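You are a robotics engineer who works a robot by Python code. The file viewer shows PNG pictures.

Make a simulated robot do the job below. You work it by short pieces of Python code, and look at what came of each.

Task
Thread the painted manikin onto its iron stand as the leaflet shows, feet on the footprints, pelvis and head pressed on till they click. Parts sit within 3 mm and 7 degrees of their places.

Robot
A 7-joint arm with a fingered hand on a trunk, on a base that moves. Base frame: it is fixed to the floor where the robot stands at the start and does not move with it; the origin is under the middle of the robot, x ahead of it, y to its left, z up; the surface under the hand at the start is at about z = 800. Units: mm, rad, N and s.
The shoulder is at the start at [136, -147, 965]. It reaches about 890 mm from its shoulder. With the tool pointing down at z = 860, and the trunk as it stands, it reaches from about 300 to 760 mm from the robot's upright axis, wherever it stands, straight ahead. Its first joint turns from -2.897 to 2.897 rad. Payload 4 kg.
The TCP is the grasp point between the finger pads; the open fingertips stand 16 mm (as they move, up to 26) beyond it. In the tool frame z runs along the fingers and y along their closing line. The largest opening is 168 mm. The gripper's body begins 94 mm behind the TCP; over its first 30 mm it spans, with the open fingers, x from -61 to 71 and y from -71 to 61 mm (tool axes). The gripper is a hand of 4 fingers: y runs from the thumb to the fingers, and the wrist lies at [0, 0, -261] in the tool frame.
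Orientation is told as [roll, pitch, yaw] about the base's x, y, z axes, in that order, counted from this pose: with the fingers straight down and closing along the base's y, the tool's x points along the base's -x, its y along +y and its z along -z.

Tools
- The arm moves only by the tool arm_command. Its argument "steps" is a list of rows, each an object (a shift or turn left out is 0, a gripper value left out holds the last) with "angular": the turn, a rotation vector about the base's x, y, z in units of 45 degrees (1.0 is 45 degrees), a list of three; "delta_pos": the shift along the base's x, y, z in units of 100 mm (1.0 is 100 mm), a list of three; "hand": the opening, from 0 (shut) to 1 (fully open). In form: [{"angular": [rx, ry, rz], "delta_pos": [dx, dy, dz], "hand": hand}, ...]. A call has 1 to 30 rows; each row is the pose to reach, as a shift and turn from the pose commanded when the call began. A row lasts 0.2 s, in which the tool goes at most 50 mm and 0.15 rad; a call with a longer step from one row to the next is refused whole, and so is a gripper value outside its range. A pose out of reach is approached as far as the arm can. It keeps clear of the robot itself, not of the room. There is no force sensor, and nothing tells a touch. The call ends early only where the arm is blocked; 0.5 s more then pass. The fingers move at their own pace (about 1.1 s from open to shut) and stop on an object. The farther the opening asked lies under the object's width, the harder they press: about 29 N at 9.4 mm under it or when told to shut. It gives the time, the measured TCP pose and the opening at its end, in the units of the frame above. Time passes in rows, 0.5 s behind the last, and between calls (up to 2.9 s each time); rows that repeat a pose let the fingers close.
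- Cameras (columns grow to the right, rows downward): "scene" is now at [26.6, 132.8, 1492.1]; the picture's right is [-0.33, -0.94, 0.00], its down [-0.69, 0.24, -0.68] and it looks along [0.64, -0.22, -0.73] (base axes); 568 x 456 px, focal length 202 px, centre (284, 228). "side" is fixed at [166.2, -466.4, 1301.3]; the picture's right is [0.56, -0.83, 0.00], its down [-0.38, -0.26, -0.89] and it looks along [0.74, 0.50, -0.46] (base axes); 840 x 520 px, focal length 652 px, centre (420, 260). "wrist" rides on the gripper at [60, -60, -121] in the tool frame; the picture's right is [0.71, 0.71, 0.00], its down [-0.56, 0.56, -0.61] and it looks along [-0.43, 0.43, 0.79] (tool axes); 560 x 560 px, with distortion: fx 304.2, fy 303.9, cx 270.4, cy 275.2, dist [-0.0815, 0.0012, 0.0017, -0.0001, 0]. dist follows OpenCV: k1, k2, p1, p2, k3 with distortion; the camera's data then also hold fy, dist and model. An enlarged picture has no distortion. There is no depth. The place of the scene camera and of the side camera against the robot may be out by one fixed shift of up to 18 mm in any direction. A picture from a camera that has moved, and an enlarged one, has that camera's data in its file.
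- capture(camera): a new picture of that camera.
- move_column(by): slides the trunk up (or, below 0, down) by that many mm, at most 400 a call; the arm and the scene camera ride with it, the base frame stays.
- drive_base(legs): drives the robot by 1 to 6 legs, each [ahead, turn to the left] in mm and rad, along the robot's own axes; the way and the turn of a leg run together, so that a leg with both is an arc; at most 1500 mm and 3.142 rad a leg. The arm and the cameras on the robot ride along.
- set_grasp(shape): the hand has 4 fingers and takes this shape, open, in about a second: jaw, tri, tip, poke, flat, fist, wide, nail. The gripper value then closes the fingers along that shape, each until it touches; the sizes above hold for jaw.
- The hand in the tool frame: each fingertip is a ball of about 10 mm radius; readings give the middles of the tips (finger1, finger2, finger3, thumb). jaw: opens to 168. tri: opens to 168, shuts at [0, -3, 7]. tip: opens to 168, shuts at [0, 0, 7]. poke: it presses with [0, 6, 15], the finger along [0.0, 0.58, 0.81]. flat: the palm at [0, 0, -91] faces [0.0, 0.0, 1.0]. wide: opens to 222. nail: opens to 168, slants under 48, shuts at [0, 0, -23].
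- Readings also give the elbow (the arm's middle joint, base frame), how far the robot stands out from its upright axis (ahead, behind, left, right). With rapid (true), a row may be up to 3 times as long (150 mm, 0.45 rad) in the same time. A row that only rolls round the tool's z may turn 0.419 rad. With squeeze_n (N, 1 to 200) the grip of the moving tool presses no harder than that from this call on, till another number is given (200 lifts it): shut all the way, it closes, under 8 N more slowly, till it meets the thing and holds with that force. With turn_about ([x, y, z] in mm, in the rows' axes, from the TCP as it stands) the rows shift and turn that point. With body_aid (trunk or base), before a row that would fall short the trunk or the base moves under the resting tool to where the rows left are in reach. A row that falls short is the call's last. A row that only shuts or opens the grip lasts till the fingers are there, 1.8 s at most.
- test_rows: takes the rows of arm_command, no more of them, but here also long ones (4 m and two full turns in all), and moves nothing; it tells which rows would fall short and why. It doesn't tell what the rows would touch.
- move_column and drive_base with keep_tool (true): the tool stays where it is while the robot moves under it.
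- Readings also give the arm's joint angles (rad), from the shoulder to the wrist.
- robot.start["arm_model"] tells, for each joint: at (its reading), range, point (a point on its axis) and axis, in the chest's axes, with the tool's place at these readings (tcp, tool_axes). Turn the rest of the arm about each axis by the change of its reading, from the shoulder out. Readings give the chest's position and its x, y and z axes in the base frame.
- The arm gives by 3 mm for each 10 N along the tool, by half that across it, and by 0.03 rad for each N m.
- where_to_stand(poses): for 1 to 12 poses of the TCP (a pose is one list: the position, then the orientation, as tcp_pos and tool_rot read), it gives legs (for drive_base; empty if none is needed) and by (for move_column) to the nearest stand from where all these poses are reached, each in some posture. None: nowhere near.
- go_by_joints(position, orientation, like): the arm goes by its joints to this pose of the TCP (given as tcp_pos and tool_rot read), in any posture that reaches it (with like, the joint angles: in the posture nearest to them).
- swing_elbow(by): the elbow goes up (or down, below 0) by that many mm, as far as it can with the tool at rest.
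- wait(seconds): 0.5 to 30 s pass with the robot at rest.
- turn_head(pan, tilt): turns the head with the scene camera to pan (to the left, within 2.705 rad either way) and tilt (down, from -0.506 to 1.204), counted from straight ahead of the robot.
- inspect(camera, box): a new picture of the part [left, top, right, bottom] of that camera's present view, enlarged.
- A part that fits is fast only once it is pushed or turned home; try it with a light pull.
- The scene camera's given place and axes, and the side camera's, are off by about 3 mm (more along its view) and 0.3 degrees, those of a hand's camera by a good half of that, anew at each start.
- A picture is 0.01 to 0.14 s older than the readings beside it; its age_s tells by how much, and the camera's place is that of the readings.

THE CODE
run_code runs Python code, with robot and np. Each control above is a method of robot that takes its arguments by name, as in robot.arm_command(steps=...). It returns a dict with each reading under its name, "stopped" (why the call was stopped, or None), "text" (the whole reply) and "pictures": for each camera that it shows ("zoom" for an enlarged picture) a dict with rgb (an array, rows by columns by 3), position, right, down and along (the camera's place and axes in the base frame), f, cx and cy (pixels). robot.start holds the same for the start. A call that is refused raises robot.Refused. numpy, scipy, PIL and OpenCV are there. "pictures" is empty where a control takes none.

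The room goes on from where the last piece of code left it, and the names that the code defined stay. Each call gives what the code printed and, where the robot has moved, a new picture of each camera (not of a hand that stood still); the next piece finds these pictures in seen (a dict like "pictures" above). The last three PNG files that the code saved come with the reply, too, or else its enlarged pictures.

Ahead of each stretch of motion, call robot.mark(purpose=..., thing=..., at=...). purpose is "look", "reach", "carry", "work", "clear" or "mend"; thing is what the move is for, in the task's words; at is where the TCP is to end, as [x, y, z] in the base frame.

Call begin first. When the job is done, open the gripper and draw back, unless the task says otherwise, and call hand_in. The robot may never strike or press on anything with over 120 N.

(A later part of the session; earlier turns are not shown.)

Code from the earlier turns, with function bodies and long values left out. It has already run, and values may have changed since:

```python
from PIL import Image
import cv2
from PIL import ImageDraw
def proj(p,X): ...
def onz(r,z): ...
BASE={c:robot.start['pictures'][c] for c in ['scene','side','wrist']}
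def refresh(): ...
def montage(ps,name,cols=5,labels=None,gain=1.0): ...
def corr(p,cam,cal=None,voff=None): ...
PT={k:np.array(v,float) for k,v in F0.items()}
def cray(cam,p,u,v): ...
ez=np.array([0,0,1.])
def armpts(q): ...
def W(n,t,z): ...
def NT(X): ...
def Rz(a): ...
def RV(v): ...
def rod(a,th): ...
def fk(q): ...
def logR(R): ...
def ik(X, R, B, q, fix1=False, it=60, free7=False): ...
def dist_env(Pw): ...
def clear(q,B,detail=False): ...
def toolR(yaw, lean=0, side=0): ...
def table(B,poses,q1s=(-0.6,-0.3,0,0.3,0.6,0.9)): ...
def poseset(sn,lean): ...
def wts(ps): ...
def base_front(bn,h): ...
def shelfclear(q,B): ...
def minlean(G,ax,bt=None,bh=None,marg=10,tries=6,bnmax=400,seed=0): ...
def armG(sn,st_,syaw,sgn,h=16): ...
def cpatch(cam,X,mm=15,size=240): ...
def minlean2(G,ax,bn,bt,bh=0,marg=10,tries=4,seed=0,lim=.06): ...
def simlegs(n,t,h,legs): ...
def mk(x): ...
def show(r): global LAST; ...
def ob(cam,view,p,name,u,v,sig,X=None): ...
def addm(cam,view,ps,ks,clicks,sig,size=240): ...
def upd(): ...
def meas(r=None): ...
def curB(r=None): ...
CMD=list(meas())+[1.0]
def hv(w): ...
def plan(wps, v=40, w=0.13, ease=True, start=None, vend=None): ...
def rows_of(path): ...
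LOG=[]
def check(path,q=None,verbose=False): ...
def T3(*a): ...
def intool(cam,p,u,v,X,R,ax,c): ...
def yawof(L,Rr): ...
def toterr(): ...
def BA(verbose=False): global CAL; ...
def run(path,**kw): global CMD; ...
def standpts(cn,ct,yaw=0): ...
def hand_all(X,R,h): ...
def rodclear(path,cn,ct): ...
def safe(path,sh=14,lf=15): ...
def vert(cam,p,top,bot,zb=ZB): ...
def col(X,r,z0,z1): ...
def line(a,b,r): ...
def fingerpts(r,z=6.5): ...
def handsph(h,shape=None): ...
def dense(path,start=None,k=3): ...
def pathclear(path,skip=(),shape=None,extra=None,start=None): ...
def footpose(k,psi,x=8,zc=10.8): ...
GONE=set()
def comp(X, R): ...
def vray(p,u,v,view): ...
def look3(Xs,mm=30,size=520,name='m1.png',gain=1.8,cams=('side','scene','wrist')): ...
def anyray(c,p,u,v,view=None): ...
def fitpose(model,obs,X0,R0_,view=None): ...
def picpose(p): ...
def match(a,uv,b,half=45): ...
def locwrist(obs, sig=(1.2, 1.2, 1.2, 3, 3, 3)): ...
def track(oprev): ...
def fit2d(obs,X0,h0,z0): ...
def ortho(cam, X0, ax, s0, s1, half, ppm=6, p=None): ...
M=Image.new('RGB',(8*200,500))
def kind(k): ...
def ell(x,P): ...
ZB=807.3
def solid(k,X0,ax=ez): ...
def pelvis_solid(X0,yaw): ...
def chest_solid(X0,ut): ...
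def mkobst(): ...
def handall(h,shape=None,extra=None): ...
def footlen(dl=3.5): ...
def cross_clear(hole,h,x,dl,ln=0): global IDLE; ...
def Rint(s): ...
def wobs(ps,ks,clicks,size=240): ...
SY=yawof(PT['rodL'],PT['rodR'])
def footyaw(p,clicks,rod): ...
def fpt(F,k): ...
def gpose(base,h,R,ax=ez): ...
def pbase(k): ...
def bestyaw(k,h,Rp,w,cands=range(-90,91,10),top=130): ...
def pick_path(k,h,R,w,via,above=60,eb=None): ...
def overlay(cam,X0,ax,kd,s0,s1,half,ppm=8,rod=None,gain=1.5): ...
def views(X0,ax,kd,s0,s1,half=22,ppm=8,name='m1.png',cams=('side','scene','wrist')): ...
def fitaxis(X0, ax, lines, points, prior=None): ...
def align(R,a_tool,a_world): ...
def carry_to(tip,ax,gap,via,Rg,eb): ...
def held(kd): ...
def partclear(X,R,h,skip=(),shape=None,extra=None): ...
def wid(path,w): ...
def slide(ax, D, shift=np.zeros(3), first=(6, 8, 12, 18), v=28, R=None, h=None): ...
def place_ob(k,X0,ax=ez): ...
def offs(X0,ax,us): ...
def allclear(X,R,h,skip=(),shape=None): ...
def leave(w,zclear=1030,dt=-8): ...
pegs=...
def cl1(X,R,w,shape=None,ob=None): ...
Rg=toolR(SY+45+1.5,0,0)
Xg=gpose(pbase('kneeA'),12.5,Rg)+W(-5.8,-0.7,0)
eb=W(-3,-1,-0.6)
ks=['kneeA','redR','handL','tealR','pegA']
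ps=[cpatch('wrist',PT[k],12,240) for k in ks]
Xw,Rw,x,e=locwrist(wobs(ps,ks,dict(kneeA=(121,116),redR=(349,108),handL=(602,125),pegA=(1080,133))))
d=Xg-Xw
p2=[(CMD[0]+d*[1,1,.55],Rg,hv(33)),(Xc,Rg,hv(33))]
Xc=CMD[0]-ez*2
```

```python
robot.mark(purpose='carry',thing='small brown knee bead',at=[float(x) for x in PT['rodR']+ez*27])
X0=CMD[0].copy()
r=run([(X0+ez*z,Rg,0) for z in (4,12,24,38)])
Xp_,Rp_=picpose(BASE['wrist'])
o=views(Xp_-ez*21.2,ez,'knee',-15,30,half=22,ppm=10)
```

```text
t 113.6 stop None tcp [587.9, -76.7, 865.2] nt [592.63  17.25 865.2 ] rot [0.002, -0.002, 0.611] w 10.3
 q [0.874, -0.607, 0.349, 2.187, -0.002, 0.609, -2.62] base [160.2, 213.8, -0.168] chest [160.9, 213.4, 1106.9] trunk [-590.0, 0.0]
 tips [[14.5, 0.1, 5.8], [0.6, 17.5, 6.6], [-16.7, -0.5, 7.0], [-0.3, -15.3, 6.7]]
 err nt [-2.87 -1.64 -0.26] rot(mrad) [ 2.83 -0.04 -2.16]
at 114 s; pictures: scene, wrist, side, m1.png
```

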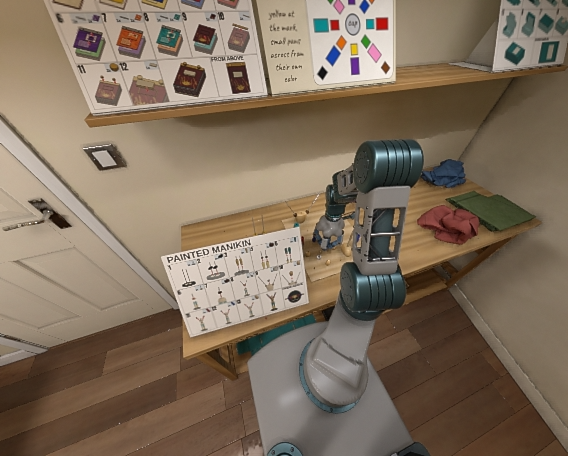

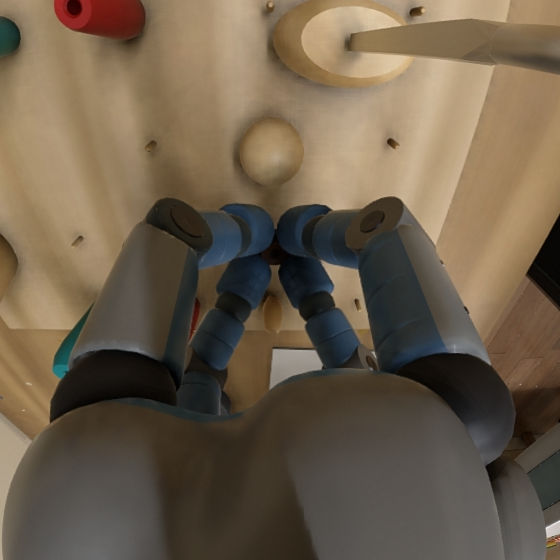

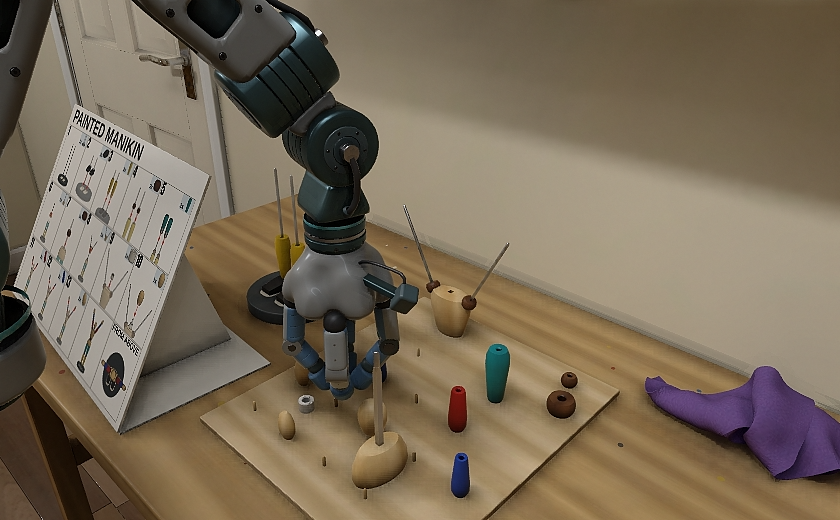

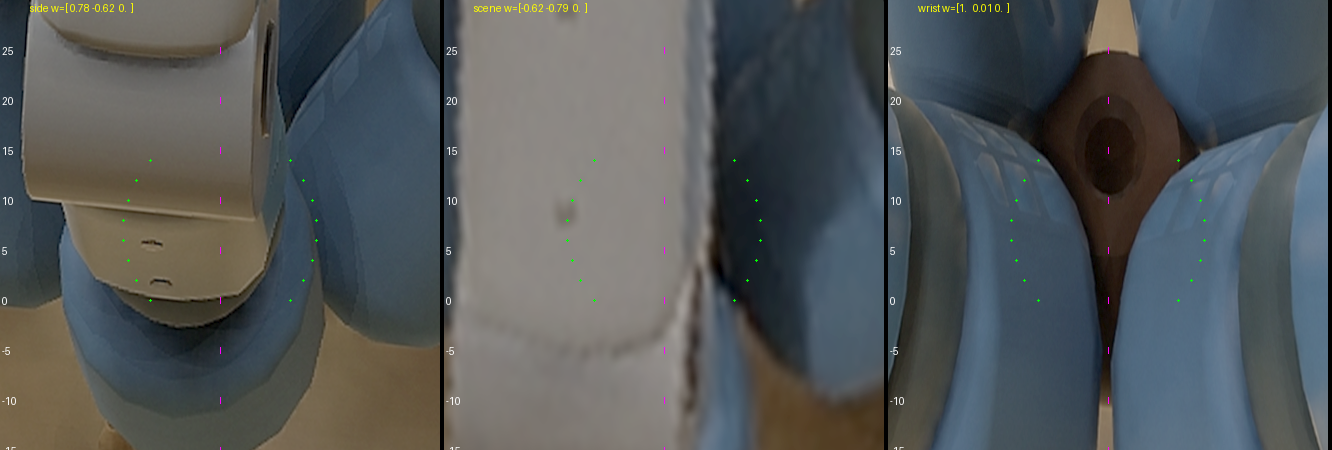

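```python
def gone(k):
    GONE.add(k) if isinstance(GONE,set) else GONE.append(k)
    mkobst()
gone('kneeA')
HB=np.array([-.55,.55,21.2]);HA=np.array([0,0,-1.])
Rt=toolR(SY+45,0,0);Xt=PT['rodR']+ez*7-Rt@HB;Xc=Xt-W(-1.3,-1.3,-1.2)
n0,t0,z0=NT(Xc);X0=CMD[0].copy()
wps=[(X0+ez*40+W(3,3,0),Rg,0),(W(640,75,990),Rt,0),(W(n0-18,t0-80,z0+10),Rt,0),(W(n0-3,t0-22,z0+7),Rt,0),(Xc,Rt,0)]
p2=plan(wps,v=38)
print([np.round(NT(p[0])).tolist() for p in p2])
safe(p2);c=pathclear(wid(p2[:-1],12),extra=held('knee'),start=(X0,Rg,hv(12)));assert c>2
r=run(p2)
ks=['rodL','spotW','spotW2','spotB','spotRed','spotDark','leafFoot','shinR','shinL','rodR']
PT['shinR']=PT['baseR']+ez*80;PT['shinL']=PT['baseL']+ez*80
ps=[cpatch('wrist',PT[k],12,240) for k in ks];montage(ps,'m1.png',5,ks,gain=1.5)
o=views(PT['rodR'],ez,'knee',-25,45,half=30,ppm=8,name='m2.png')
```

```text
[[596.0, 20.0, 884.0], [602.0, 26.0, 921.0], [615.0, 42.0, 952.0], [631.0, 63.0, 979.0], [649.0, 88.0, 1001.0], [667.0, 115.0, 1020.0], [684.0, 146.0, 1034.0], [699.0, 180.0, 1040.0], [710.0, 216.0, 1039.0], [715.0, 245.0, 1035.0], [716.0, 257.0, 1030.0]]
rows 11 shelf 39 leaflet 65 ikerr 0.2 q [ 0.37 -0.61  0.27  1.63 -0.    1.24 -2.1 ]
parts clear 10.3 rodR [715, 245, 1035]
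t 116.3 stop None tcp [749.8, 142.0, 1029.9] nt [ 717.9  258.8 1029.9] rot [0.003, 0.0, 0.591] w 0.0
 q [0.363, -0.595, 0.278, 1.623, -0.002, 1.244, -2.1] base [160.2, 213.8, -0.168] chest [160.8, 213.6, 1106.9] trunk [-590.0, 0.0]
 tips [[10.5, 0.0, 8.3], [-0.3, 10.0, 7.9], [-10.8, -0.1, 7.1], [0.4, -9.2, 7.8]]
 err nt [ 1.41  1.39 -0.16] rot(mrad) [2.2  2.04 4.02]
at 116 s; pictures: scene, wrist, side, m1.png, m2.png
```

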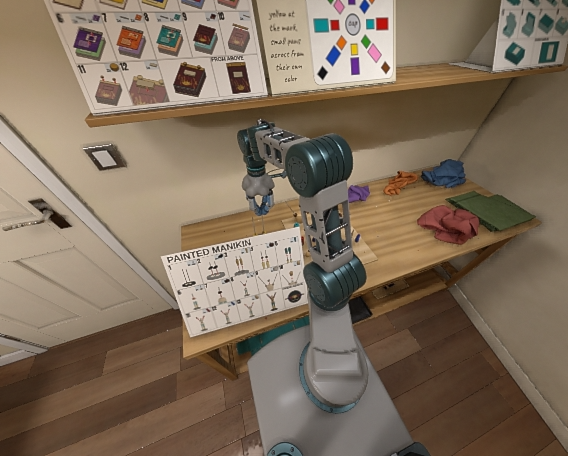

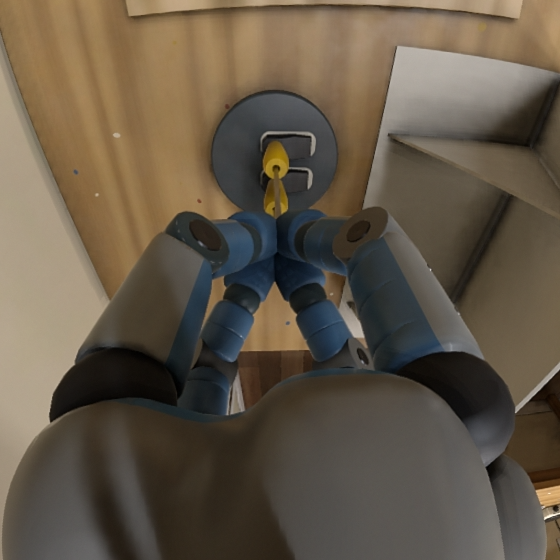

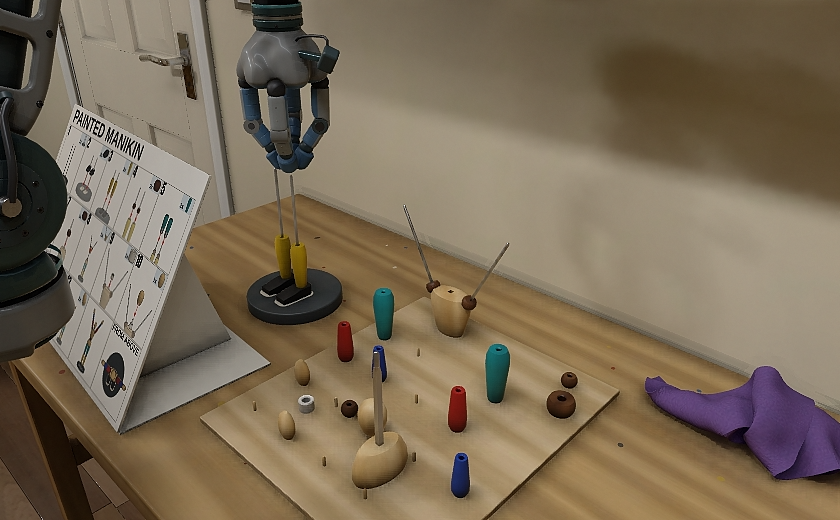

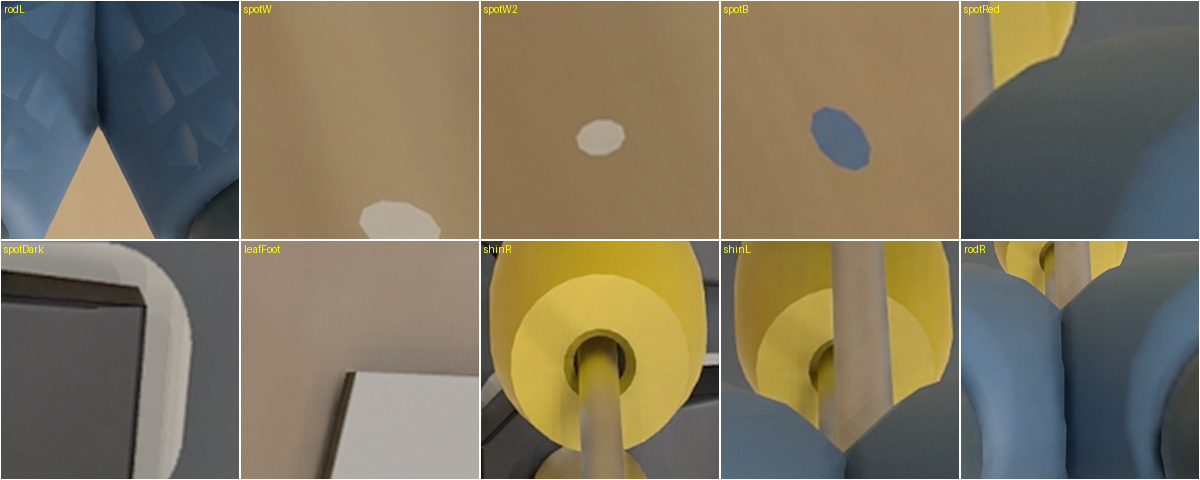

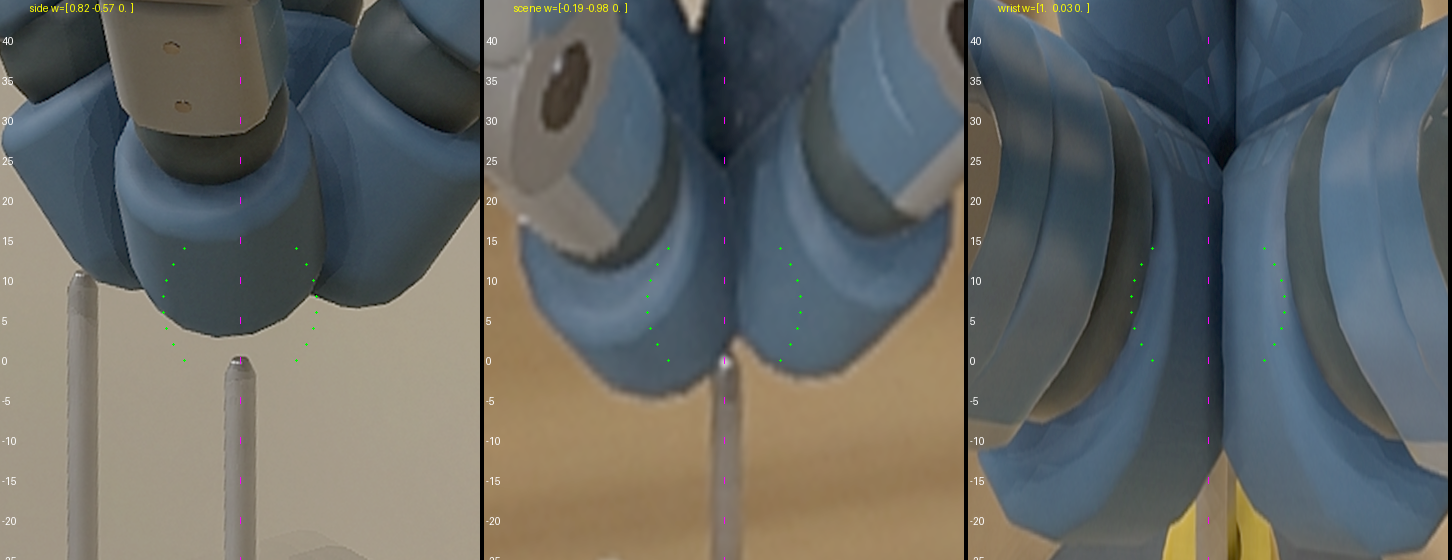

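```python
P=look3(W(594,18,814),30,600,cams=('side','scene'),gain=2.2)
for r_ in LOG[-3:]: print(r_['text'][:1500]);print('---')
```

```text
time_s: 112.3
tcp_pos: [590.5, -77.0, 828.5]
tool_rot: [0.002, -0.002, 0.611]
width: 10.6
shape: jaw
fingertips: [[14.5, 0.1, 5.8], [-0.7, 17.3, 8.6], [-16.7, -0.5, 7.0], [-0.3, -15.3, 6.7]]
joint angles: [0.873, -0.604, 0.469, 2.178, -0.002, 0.497, -2.621]
elbow: [441.2, -4.3, 1324.5]
joints allow a turn about the tool's z of: [6.109, -0.349]
trunk travel left (down, up): [-590.0, 0.0]
robot x, y, heading: [160.2, 213.8, -0.168]
stands out: [533.0, 263.0, 267.0, 327.0]
chest position: [160.7, 213.5, 1106.9]
chest axes: [[0.9853, -0.1709, 0.0001], [0.1709, 0.9853, 0.0], [-0.0001, 0.0, 1.0]]
head pan, tilt: [-0.335, 0.822]
---
time_s: 113.6
tcp_pos: [587.9, -76.7, 865.2]
tool_rot: [0.002, -0.002, 0.611]
width: 10.3
shape: jaw
fingertips: [[14.5, 0.1, 5.8], [0.6, 17.5, 6.6], [-16.7, -0.5, 7.0], [-0.3, -15.3, 6.7]]
joint angles: [0.874, -0.607, 0.349, 2.187, -0.002, 0.609, -2.62]
elbow: [415.6, 6.8, 1339.2]
joints allow a turn about the tool's z of: [6.109, -0.349]
trunk travel left (down, up): [-590.0, 0.0]
robot x, y, heading: [160.2, 213.8, -0.168]
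stands out: [531.0, 263.0, 267.0, 327.0]
chest position: [160.9, 213.4, 1106.9]
chest axes: [[0.9853, -0.1708, -0.0001], [0.1708, 0.9853, 0.0001], [0.0001, -0.0001, 1.0]]
head pan, tilt: [-0.335, 0.822]
---
time_s: 116.3
tcp_pos: [749.8, 142.0, 1029.9]
tool_rot: [0.003, 0.0, 0.591]
width: 0.0
shape: jaw
fingertips: [[10.5, 0.0, 8.3], [-0.3, 10.0, 7.9], [-10.8, -0.1, 7.1], [0.4, -9.2, 7.8]]
joint angles: [0.363, -0.595, 0.278, 1.623, -0.002, 1.244, -2.1]
elbow: [469.3, 124.3, 1348.3]
joints allow a turn about the tool's z of: [5.411, -0.873]
trunk travel left (down, up): [-590.0, 0.0]
robot x, y, heading: [160.2, 213.8, -0.168]
stands out: [653.0, 263.0, 267.0, 267.0]
chest position: [160.8, 213.6, 1106.9]
chest axes: [[0.9853, -0.1708, 0.0], [0.1708, 0.9853, -0.0001], [0.0, 0.0001, 1.0]]
head pan, tilt: [-0.335, 0.822]
---
at 116 s; pictures: m1.png
```

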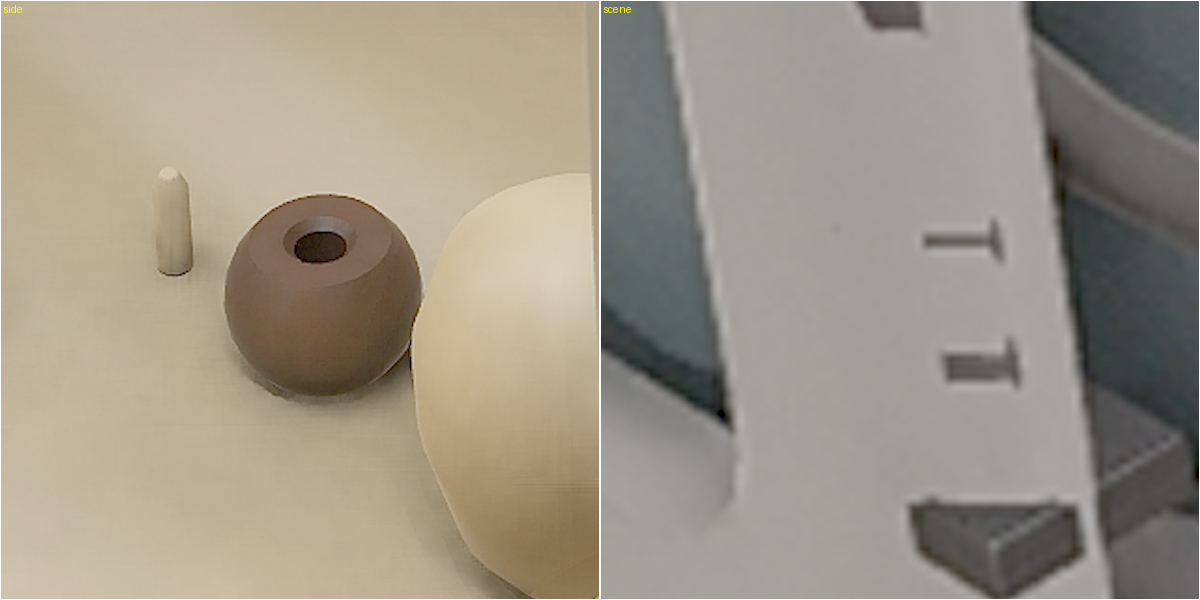

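```python
Xb=onz(cray('side',P['side'],321,238),ZB+14);print(NT(Xb));PT['kneeA']=Xb
(GONE.discard if isinstance(GONE,set) else GONE.remove)('kneeA');mkobst()
R1=toolR(-30,0,0);X1=W(668,95,1010)
p2=plan([(W(706,205,1038),toolR(15),0),(X1,R1,0)],v=40,w=0.14)
print([np.round(NT(p[0])).tolist() for p in p2]);safe(p2);c=pathclear(p2);assert c>4
SHAPE='tip';print(partclear(X1,R1,1.0),dist_env(handsph(1.0)@R1.T+X1));SHAPE='jaw'
robot.mark(purpose='mend',thing='small brown knee bead that slipped out',at=[float(x) for x in Xb])
r=run(p2,squeeze_n=5)
r=robot.set_grasp(shape='nail');show(r);CMD[2]=1.0;SHAPE='tip';refresh()
print(r['text'][:600])
```

```text
[596.17  16.76 821.3 ]
[[715.0, 247.0, 1033.0], [711.0, 226.0, 1036.0], [706.0, 206.0, 1038.0], [701.0, 186.0, 1037.0], [696.0, 167.0, 1035.0], [690.0, 149.0, 1032.0], [683.0, 131.0, 1027.0], [676.0, 114.0, 1020.0], [671.0, 101.0, 1013.0], [668.0, 95.0, 1010.0]]
rows 10 shelf 41 leaflet 75 ikerr 0.2 q [ 0.53 -0.38  0.14  1.88 -0.    1.12 -1.37]
parts clear 11.4 rodR [716, 254, 1031]
(61.9, 'rodR') (np.float64(255.3431834190037), np.float64(38.07416836848489))
t 118.8 stop None tcp [671.8, -12.3, 1010.5] nt [ 665.29   94.11 1010.5 ] rot [0.002, 0.002, -0.526] w 0.0
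 q [0.52, -0.367, 0.131, 1.887, -0.005, 1.126, -1.367] base [160.2, 213.8, -0.168] chest [160.9, 213.7, 1106.9] trunk [-590.0, 0.0]
 tips [[10.5, 0.0, 8.3], [-0.3, 10.0, 7.9], [-10.8, -0.1, 7.1], [0.4, -9.2, 7.8]]
 err nt [-2.71 -0.89  0.5 ] rot(mrad) [ 2.58  1.15 -2.4 ]
t 119.7 stop None tcp [671.8, -12.7, 1010.5] nt [ 665.35   93.71 1010.5 ] rot [0.004, 0.002, -0.526] w 168.0
 q [0.52, -0.367, 0.131, 1.885, -0.007, 1.126, -1.365] base [160.2, 213.8, -0.168] chest [160.8, 213.6, 1106.9] trunk [-590.0, 0.0]
 tips [[118.1, -0.2, -7.8], [-0.6, 89.4, 8.5], [-118.1, 0.0, -7.6], [0.1, -88.8, 9.0]]
time_s: 119.7
tcp_pos: [671.8, -12.7, 1010.5]
tool_rot: [0.004, 0.002, -0.526]
width: 168.0
shape: nail
fingertips: [[118.1, -0.2, -7.8], [-0.6, 89.4, 8.5], [-118.1, 0.0, -7.6], [0.1, -88.8, 9.0]]
joint angles: [0.52, -0.367, 0.131, 1.885, -0.007, 1.126, -1.365]
elbow: [412.2, 74.2, 1361.1]
trunk travel left (down, up): [-590.0, 0.0]
robot x, y, heading: [160.2, 213.8, -0.168]
stands out: [671.0, 263.0, 267.0, 267.0]
chest position: [160.8, 213.6, 1106.9]
chest axes: [[0.9853, -0.1708, 0.0], [0.1708, 0.9853, 0.0], [0.0, 0.0, 1.0]]
head pan, tilt: [-0.335, 0.822]
at 120 s; pictures: scene, wrist, side
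```

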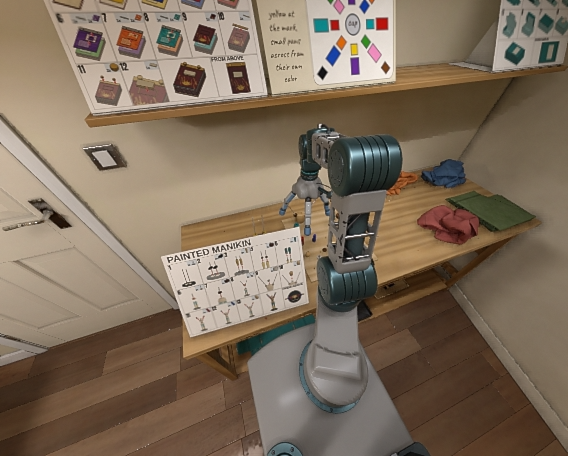

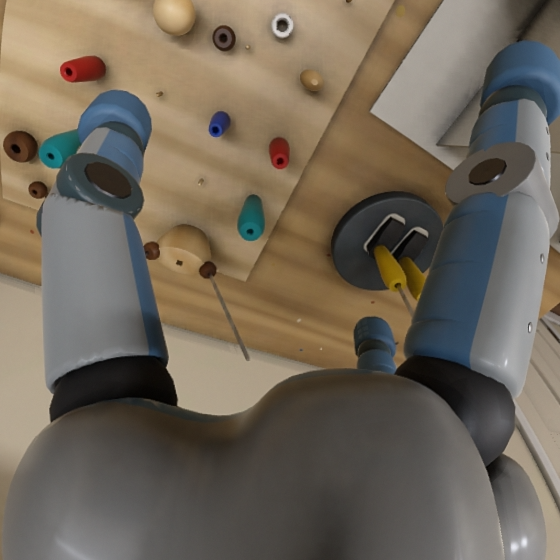

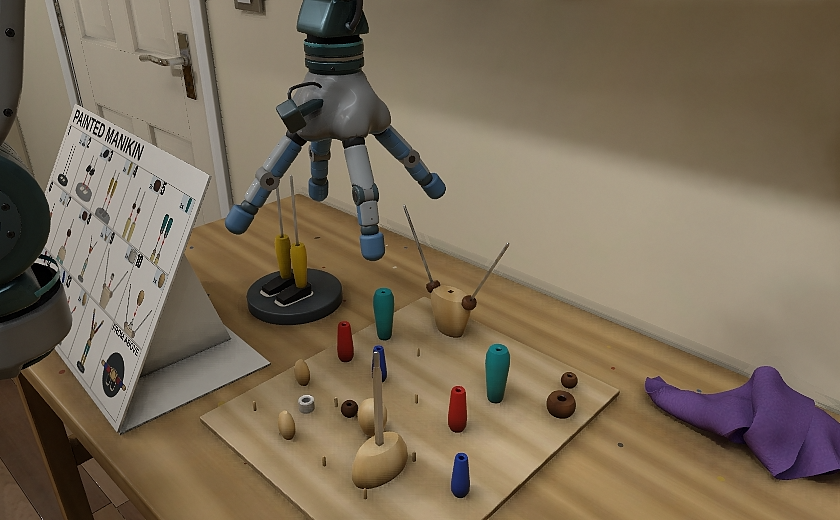

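```python
Rg=toolR(SY-90,0,0)
X1=W(597.5,17.8,915)
p2=plan([(W(635,55,985),toolR(-70),hv(80)),(W(603,23,945),toolR(-95),hv(36)),(X1,Rg,hv(30))],v=40,w=0.14)
print([np.round(NT(p[0])).tolist() for p in p2]);safe(p2);c=pathclear(p2);assert c>8
r=run(p2)
Xp_,Rp_=picpose(BASE['wrist'])
look3(Xp_+ez*40,150,750,cams=('side','scene'),gain=1.5)
```

```text
[[666.0, 92.0, 1010.0], [661.0, 85.0, 1007.0], [655.0, 78.0, 1003.0], [649.0, 70.0, 997.0], [642.0, 62.0, 991.0], [634.0, 54.0, 984.0], [625.0, 44.0, 976.0], [614.0, 34.0, 965.0], [605.0, 25.0, 950.0], [599.0, 20.0, 928.0], [598.0, 18.0, 915.0]]
rows 11 shelf 88 leaflet 19 ikerr 0.2 q [ 0.53 -0.09  0.17  2.22 -0.    0.75 -0.41]
parts clear 21.0 pelvis [598, 18, 915]
t 122.5 stop None tcp [591.7, -76.6, 914.6] nt [596.37  17.95 914.6 ] rot [0.0, 0.002, -1.77] w 32.1
 q [0.55, -0.12, 0.162, 2.225, -0.003, 0.752, -0.4] base [160.2, 213.8, -0.168] chest [160.7, 213.6, 1106.5] trunk [-590.0, 0.0]
 tips [[125.0, -0.5, -13.8], [-0.5, 24.8, -23.8], [-123.1, 0.7, -11.8], [0.1, -24.6, -23.1]]
 err nt [-1.13  0.15 -0.4 ] rot(mrad) [ 2.   -0.08 -0.79]
at 122 s; pictures: scene, wrist, side, m1.png
```

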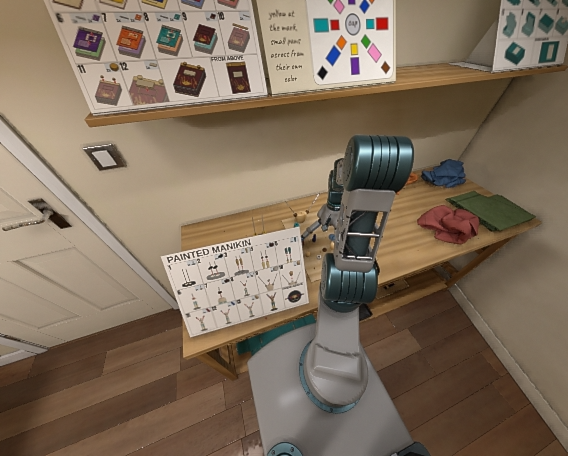

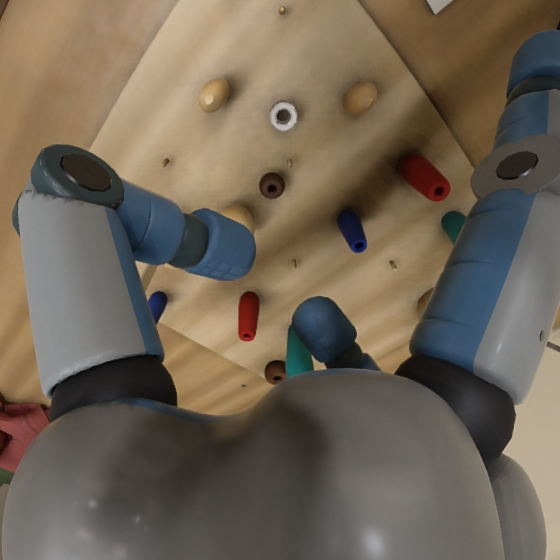

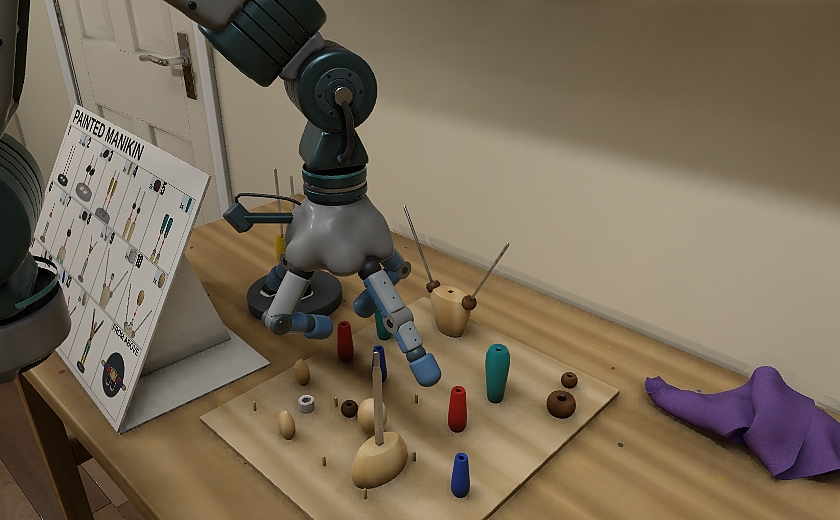

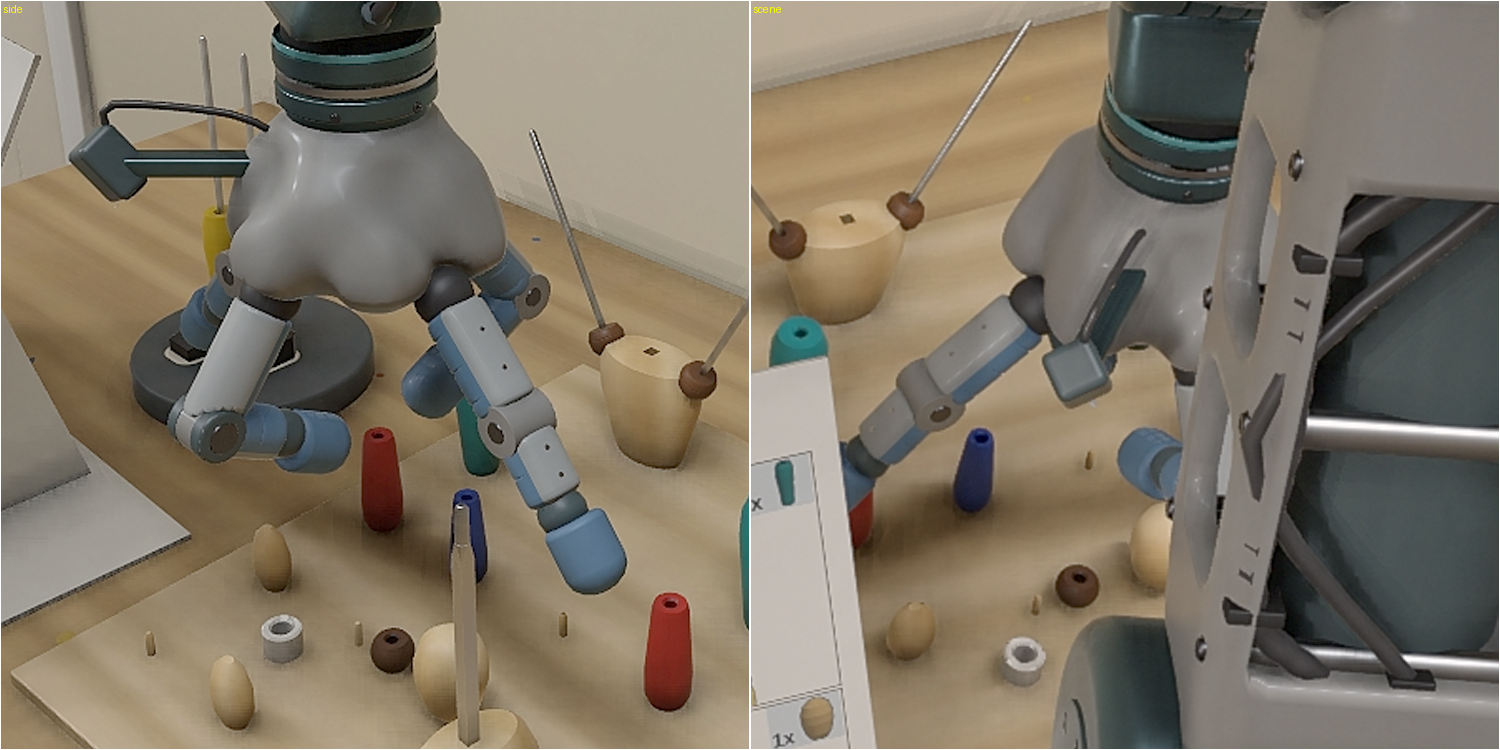

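```python
for r_ in LOG:
    if r_['tcp_pos'][2]<850: print(r_['time_s'],np.round(NT(r_['tcp_pos']),1),r_['tool_rot'],r_.get('shape'),r_['width'],r_['fingertips'],r_['stopped'])
print(robot.start['text'][:3000])
Xp_,Rp_=picpose(BASE['wrist'])
tp=Xp_+Rp_@np.array([0,-24.7,-23.4])
p=cpatch('side',tp,45,900);im=Image.fromarray(np.clip(p['rgb']*1.6,0,255).astype(np.uint8));dr=ImageDraw.Draw(im)
pc=corr(p,'side');u=proj(pc,tp);rr=10*p['f']/np.linalg.norm(tp-pc['position']);dr.ellipse([u[0]-rr,u[1]-rr,u[0]+rr,u[1]+rr],outline='red');im.save('m1.png')
tp=Xp_+Rp_@np.array([-123.5,0,-12.3])
p=cpatch('side',tp,30,600);im=Image.fromarray(np.clip(p['rgb']*1.6,0,255).astype(np.uint8));dr=ImageDraw.Draw(im)
pc=corr(p,'side');u=proj(pc,tp);rr=10*p['f']/np.linalg.norm(tp-pc['position']);dr.ellipse([u[0]-rr,u[1]-rr,u[0]+rr,u[1]+rr],outline='red');im.save('m2.png')
```

```text
28.4 [926.1 274.5 827.7] [-0.144, -0.148, 0.635] jaw 56.3 [[37.0, -1.0, 6.7], [-0.1, 37.6, 6.0], [-37.6, 0.3, 6.4], [0.2, -37.0, 6.9]] None
30.5 [870.3 275.6 824.3] [-0.154, -0.153, 0.638] jaw 56.1 [[36.8, 0.0, 5.9], [0.1, 36.1, 6.1], [-37.6, 0.3, 6.4], [-0.5, -38.0, 7.0]] None
32.5 [814.3 274.1 824.5] [-0.153, -0.158, 0.632] jaw 55.9 [[38.0, 0.5, 7.2], [-0.3, 37.0, 5.5], [-37.6, 0.3, 6.4], [-0.5, -38.0, 7.0]] None
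41.0 [ 658.5 -144.1  827.1] [0.005, 0.003, -2.109] tip 40.4 [[123.8, -0.5, -12.8], [-0.4, 30.6, 7.2], [-124.0, -0.2, -12.8], [-0.2, -30.1, 7.4]] None
43.2 [ 658.1 -144.2  827.1] [-0.003, 0.002, -2.099] tip 21.6 [[112.0, -0.3, -3.3], [-0.6, 18.5, 6.5], [-106.5, 0.0, 1.0], [0.5, -18.1, 5.3]] None
56.9 [718.9 -55.5 829.4] [0.002, 0.001, 1.558] tip 45.3 [[115.7, 0.2, -5.1], [-0.3, 31.3, 6.1], [-115.3, 0.1, -5.2], [-0.2, -27.7, 5.3]] None
62.8 [697.4 -50.3 849.5] [0.001, -0.086, 2.987] tip 33.4 [[124.2, -0.4, -11.5], [-0.5, 26.0, 7.2], [-123.8, 0.4, -13.3], [-0.5, -25.8, 6.2]] None
64.5 [700.4 -53.2 827.6] [-0.003, -0.084, 2.987] tip 14.8 [[124.2, -0.4, -11.5], [-0.9, 20.6, 7.6], [-123.8, 0.4, -13.3], [0.4, -17.7, 8.1]] None
81.5 [638.2 279.6 835.9] [-0.021, -0.018, 0.583] jaw 130.0 [[74.3, 0.4, 7.9], [0.0, 73.9, 7.8], [-73.7, -0.5, 7.0], [0.5, -75.4, 6.9]] None
82.7 [632.9 285.9 835.4] [-0.02, -0.028, 0.686] jaw 130.0 [[74.3, 0.4, 7.9], [0.0, 73.9, 7.8], [-73.7, -0.5, 7.0], [0.5, -75.4, 6.9]] None
83.4 [632.1 286.6 837.4] [-0.02, -0.025, 0.703] jaw 130.0 [[74.3, 0.4, 7.9], [0.0, 73.9, 7.8], [-73.7, -0.5, 7.0], [0.5, -75.4, 6.9]] None
110.1 [595.5  17.5 840.2] [0.002, -0.002, 0.611] jaw 31.9 [[26.1, 0.8, 7.1], [-0.3, 25.6, 7.0], [-26.4, -0.1, 6.7], [0.0, -25.6, 7.5]] None
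110.9 [594.8  18.1 830.6] [0.002, -0.002, 0.611] jaw 31.9 [[26.1, 0.8, 7.1], [-0.3, 25.6, 7.0], [-26.4, -0.1, 6.7], [0.0, -25.6, 7.5]] None
112.3 [595.2  17.4 828.5] [0.002, -0.002, 0.611] jaw 10.6 [[14.5, 0.1, 5.8], [-0.7, 17.3, 8.6], [-16.7, -0.5, 7.0], [-0.3, -15.3, 6.7]] None
time_s: 0.0
tcp_pos: [396.2, -130.3, 1083.9]
tool_rot: [0.0, -0.001, 0.0]
width: 167.9
shape: jaw
fingertips: [[92.7, -0.5, 7.2], [0.2, 93.7, 6.7], [-93.8, 0.6, 7.2], [0.7, -92.9, 7.5]]
joint angles: [1.094, -0.997, -0.202, 1.775, -0.588, 1.571, -1.08]
elbow: [119.8, -143.7, 1309.2]
trunk travel left (down, up): [-529.0, 61.0]
robot x, y, heading: [3.3, -1.9, -0.001]
stands out: [500.0, 255.0, 267.0, 267.0]
chest position: [0.6, -0.5, 1045.4]
chest axes: [[1.0, 0.0, 0.0], [0.0, 1.0, 0.0], [0.0, 0.0, 1.0]]
head pan, tilt: [-0.335, 0.822]
at 122 s; pictures: m1.png, m2.png
```

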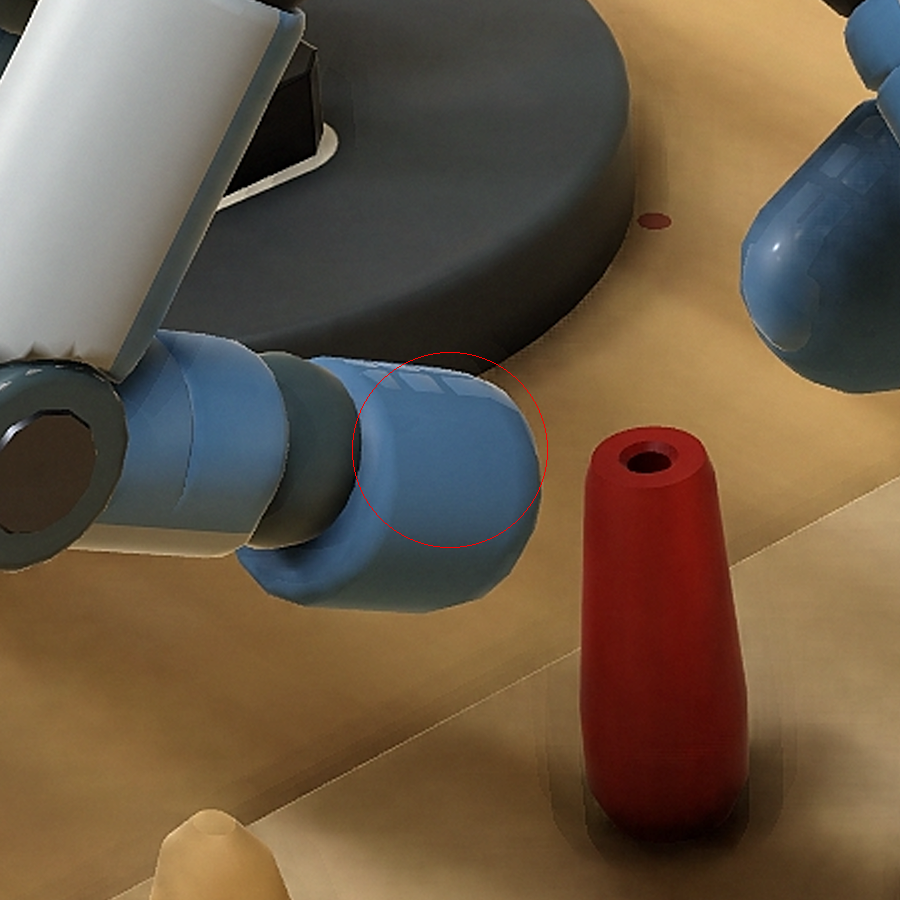

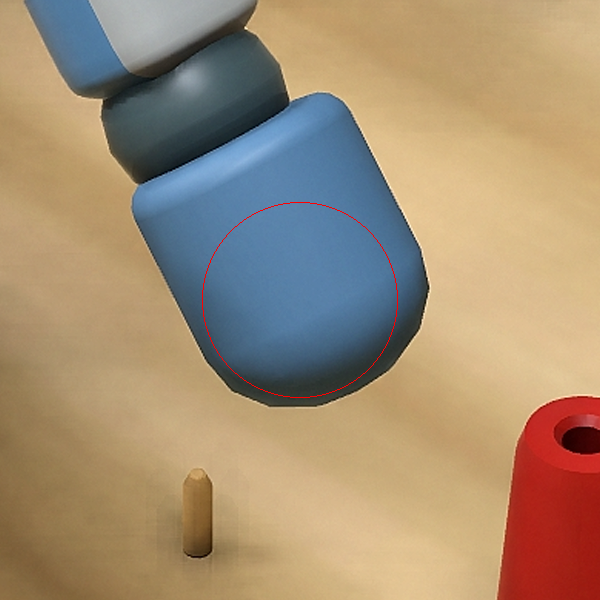

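```python
ims=[]
for r_ in LOG:
    if r_['time_s'] in (112.3,113.6):
        a=r_['pictures']['wrist']['rgb'][230:280,250:300].astype(float);a=np.clip(a*3.5,0,255).astype(np.uint8)
        ims.append(cv2.resize(a,(600,600),interpolation=cv2.INTER_CUBIC))
M=Image.fromarray(np.hstack(ims));dr=ImageDraw.Draw(M)
for y in range(0,600,60): dr.line([(0,y),(1200,y)],fill=(0,255,0),width=1)
M.save('m1.png')
```

```text
Traceback (most recent call last):
  File "code122", line 4, in <module>
    a=r_['pictures']['wrist']['rgb'][230:280,250:300].astype(float);a=np.clip(a*3.5,0,255).astype(np.uint8)
      ~~~~~~~~~~~~~~^^^^^^^^^
KeyError: 'wrist'
at 122 s; pictures: none, as the robot has not moved
```

```python
SHAPE='jaw'
print(partclear(CMD[0],CMD[1],1.0))
Rg=toolR(SY+45+1.5-90,0,0);Xg=W(594.2,17.0,827.3)
st=(CMD[0],CMD[1],1.0)
eb=W(-1.3,-0.6,-0.6)
p2=plan([(W(596.5,17.7,905),toolR(SY-90+28),hv(60)),(Xg-eb+ez*55,Rg,hv(33)),(Xg-eb+ez*14,Rg,hv(32))],v=25,w=0.14,start=st)
print([np.round(NT(p[0])).tolist()+[round(p[2]*168)] for p in p2]);safe(p2);c=pathclear(p2,start=st);assert c>1.5
r=robot.set_grasp(shape='jaw');show(r);CMD[2]=1.0
robot.mark(purpose='mend',thing='small brown knee bead that slipped out',at=[float(x) for x in Xg])
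r=run(p2)
ks=['kneeA','redR','handL','blueL','neck','handR','redL','tealR','tealL','pegA']
ps=[cpatch('wrist',PT[k],12,240) for k in ks];montage(ps,'m1.png',5,ks,gain=1.5)
```

```text
(18.3, 'pelvis')
[[597.0, 18.0, 915.0, 148], [597.0, 18.0, 913.0, 111], [597.0, 18.0, 909.0, 82], [597.0, 18.0, 905.0, 61], [596.0, 18.0, 900.0, 48], [596.0, 18.0, 892.0, 37], [595.0, 18.0, 870.0, 32], [595.0, 18.0, 851.0, 32], [595.0, 18.0, 842.0, 32]]
rows 9 shelf 191 leaflet 69 ikerr 0.2 q [ 0.67 -0.3   0.39  2.24 -0.    0.51 -1.15]
parts clear 2.9 head [595, 18, 842]
t 123.4 stop None tcp [591.6, -76.5, 914.7] nt [596.25  18.03 914.7 ] rot [0.002, 0.002, -1.768] w 167.8
 q [0.55, -0.12, 0.162, 2.225, -0.003, 0.754, -0.401] base [160.2, 213.8, -0.168] chest [160.8, 213.5, 1106.5] trunk [-590.0, 0.0]
 tips [[96.2, -0.2, 5.4], [0.2, 91.0, 8.4], [-95.8, 0.4, 5.8], [-0.2, -91.8, 7.5]]
t 125.7 stop None tcp [588.7, -77.6, 841.2] nt [593.56  16.48 841.2 ] rot [0.001, 0.001, -0.964] w 38.3
 q [0.667, -0.291, 0.389, 2.244, -0.002, 0.51, -1.154] base [160.2, 213.8, -0.168] chest [160.7, 213.5, 1106.5] trunk [-590.0, 0.0]
 tips [[29.3, 0.3, 6.7], [-0.9, 29.5, 6.1], [-29.1, -0.3, 6.2], [0.1, -26.9, 5.9]]
 err nt [-1.94 -1.12 -0.7 ] rot(mrad) [ 1.41 -0.02 -6.37]
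at 126 s; pictures: scene, wrist, side, m1.png
```

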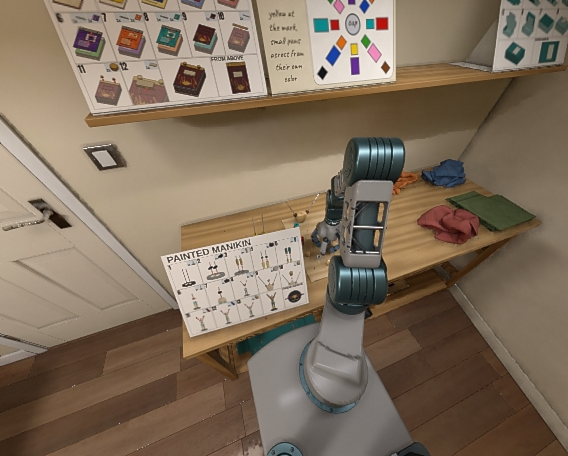

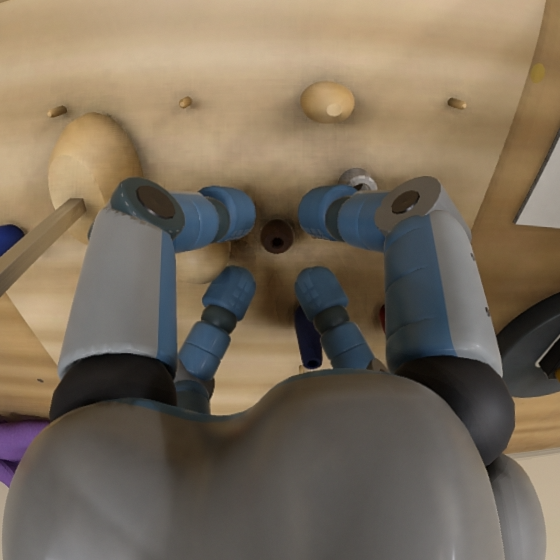

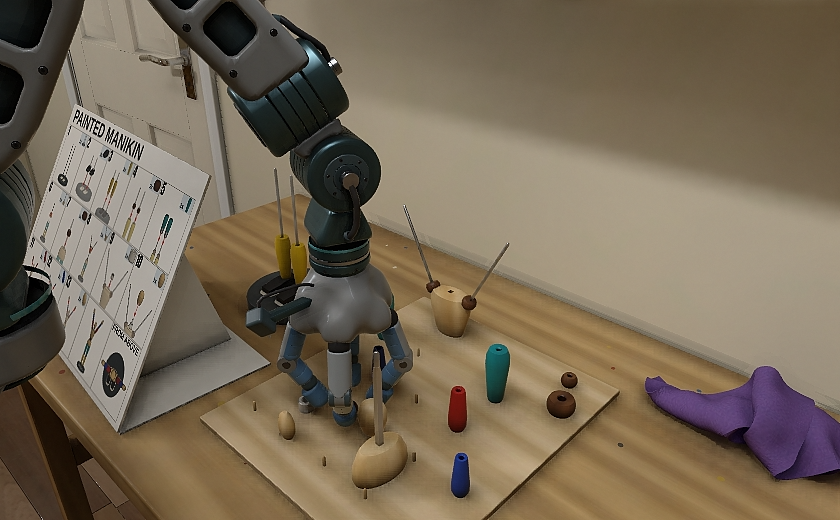

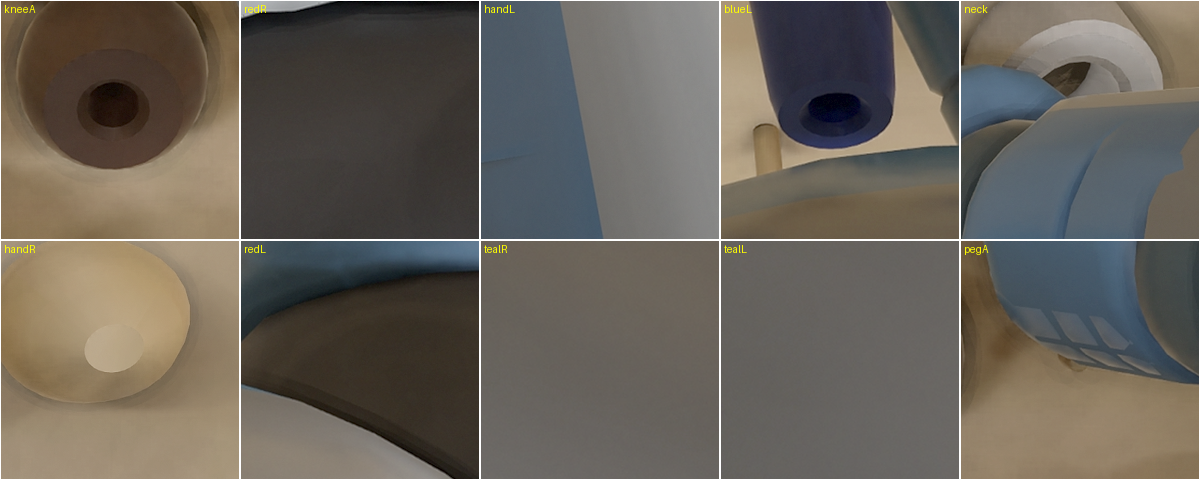

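```python
Xw,Rw,x,e=locwrist(wobs(ps,ks,dict(kneeA=(113,109),blueL=(835,114),handR=(114,348))))
print(NT(Xw),NT(Xw-CMD[0]),np.round(x,1),e)
d=Xg-Xw;print(NT(d));assert np.linalg.norm(d[:2])<2.5
Xc=CMD[0]+d-ez*1.8   # allow for the lag of the last small step
p2=[(CMD[0]+d*[1,1,.3],Rg,hv(30)),(CMD[0]+d*[1,1,.7],Rg,hv(30)),(Xc,Rg,hv(30))]
r=run(p2,squeeze_n=8)
P0=look3(Xg-ez*12,28,500)
```

```text
[593.23  15.65 842.  ] [-2.27 -1.95  0.1 ] [ 1.2  0.5  0.1  0.   0.3 -0.5] [0.67 0.46 0.17]
[  0.97   1.35 -14.7 ]
t 126.9 stop None tcp [590.8, -76.7, 825.8] nt [595.49  17.71 825.8 ] rot [0.0, 0.002, -0.955] w 30.3
 q [0.661, -0.293, 0.445, 2.239, -0.002, 0.457, -1.155] base [160.2, 213.8, -0.168] chest [160.7, 213.6, 1106.6] trunk [-590.0, 0.0]
 tips [[24.1, 0.4, 6.8], [0.2, 24.2, 6.3], [-24.4, -0.3, 5.6], [-0.7, -23.4, 6.1]]
 err nt [-0.97 -1.24  0.4 ] rot(mrad) [1.43 1.4  2.63]
at 127 s; pictures: scene, wrist, side, m1.png
```

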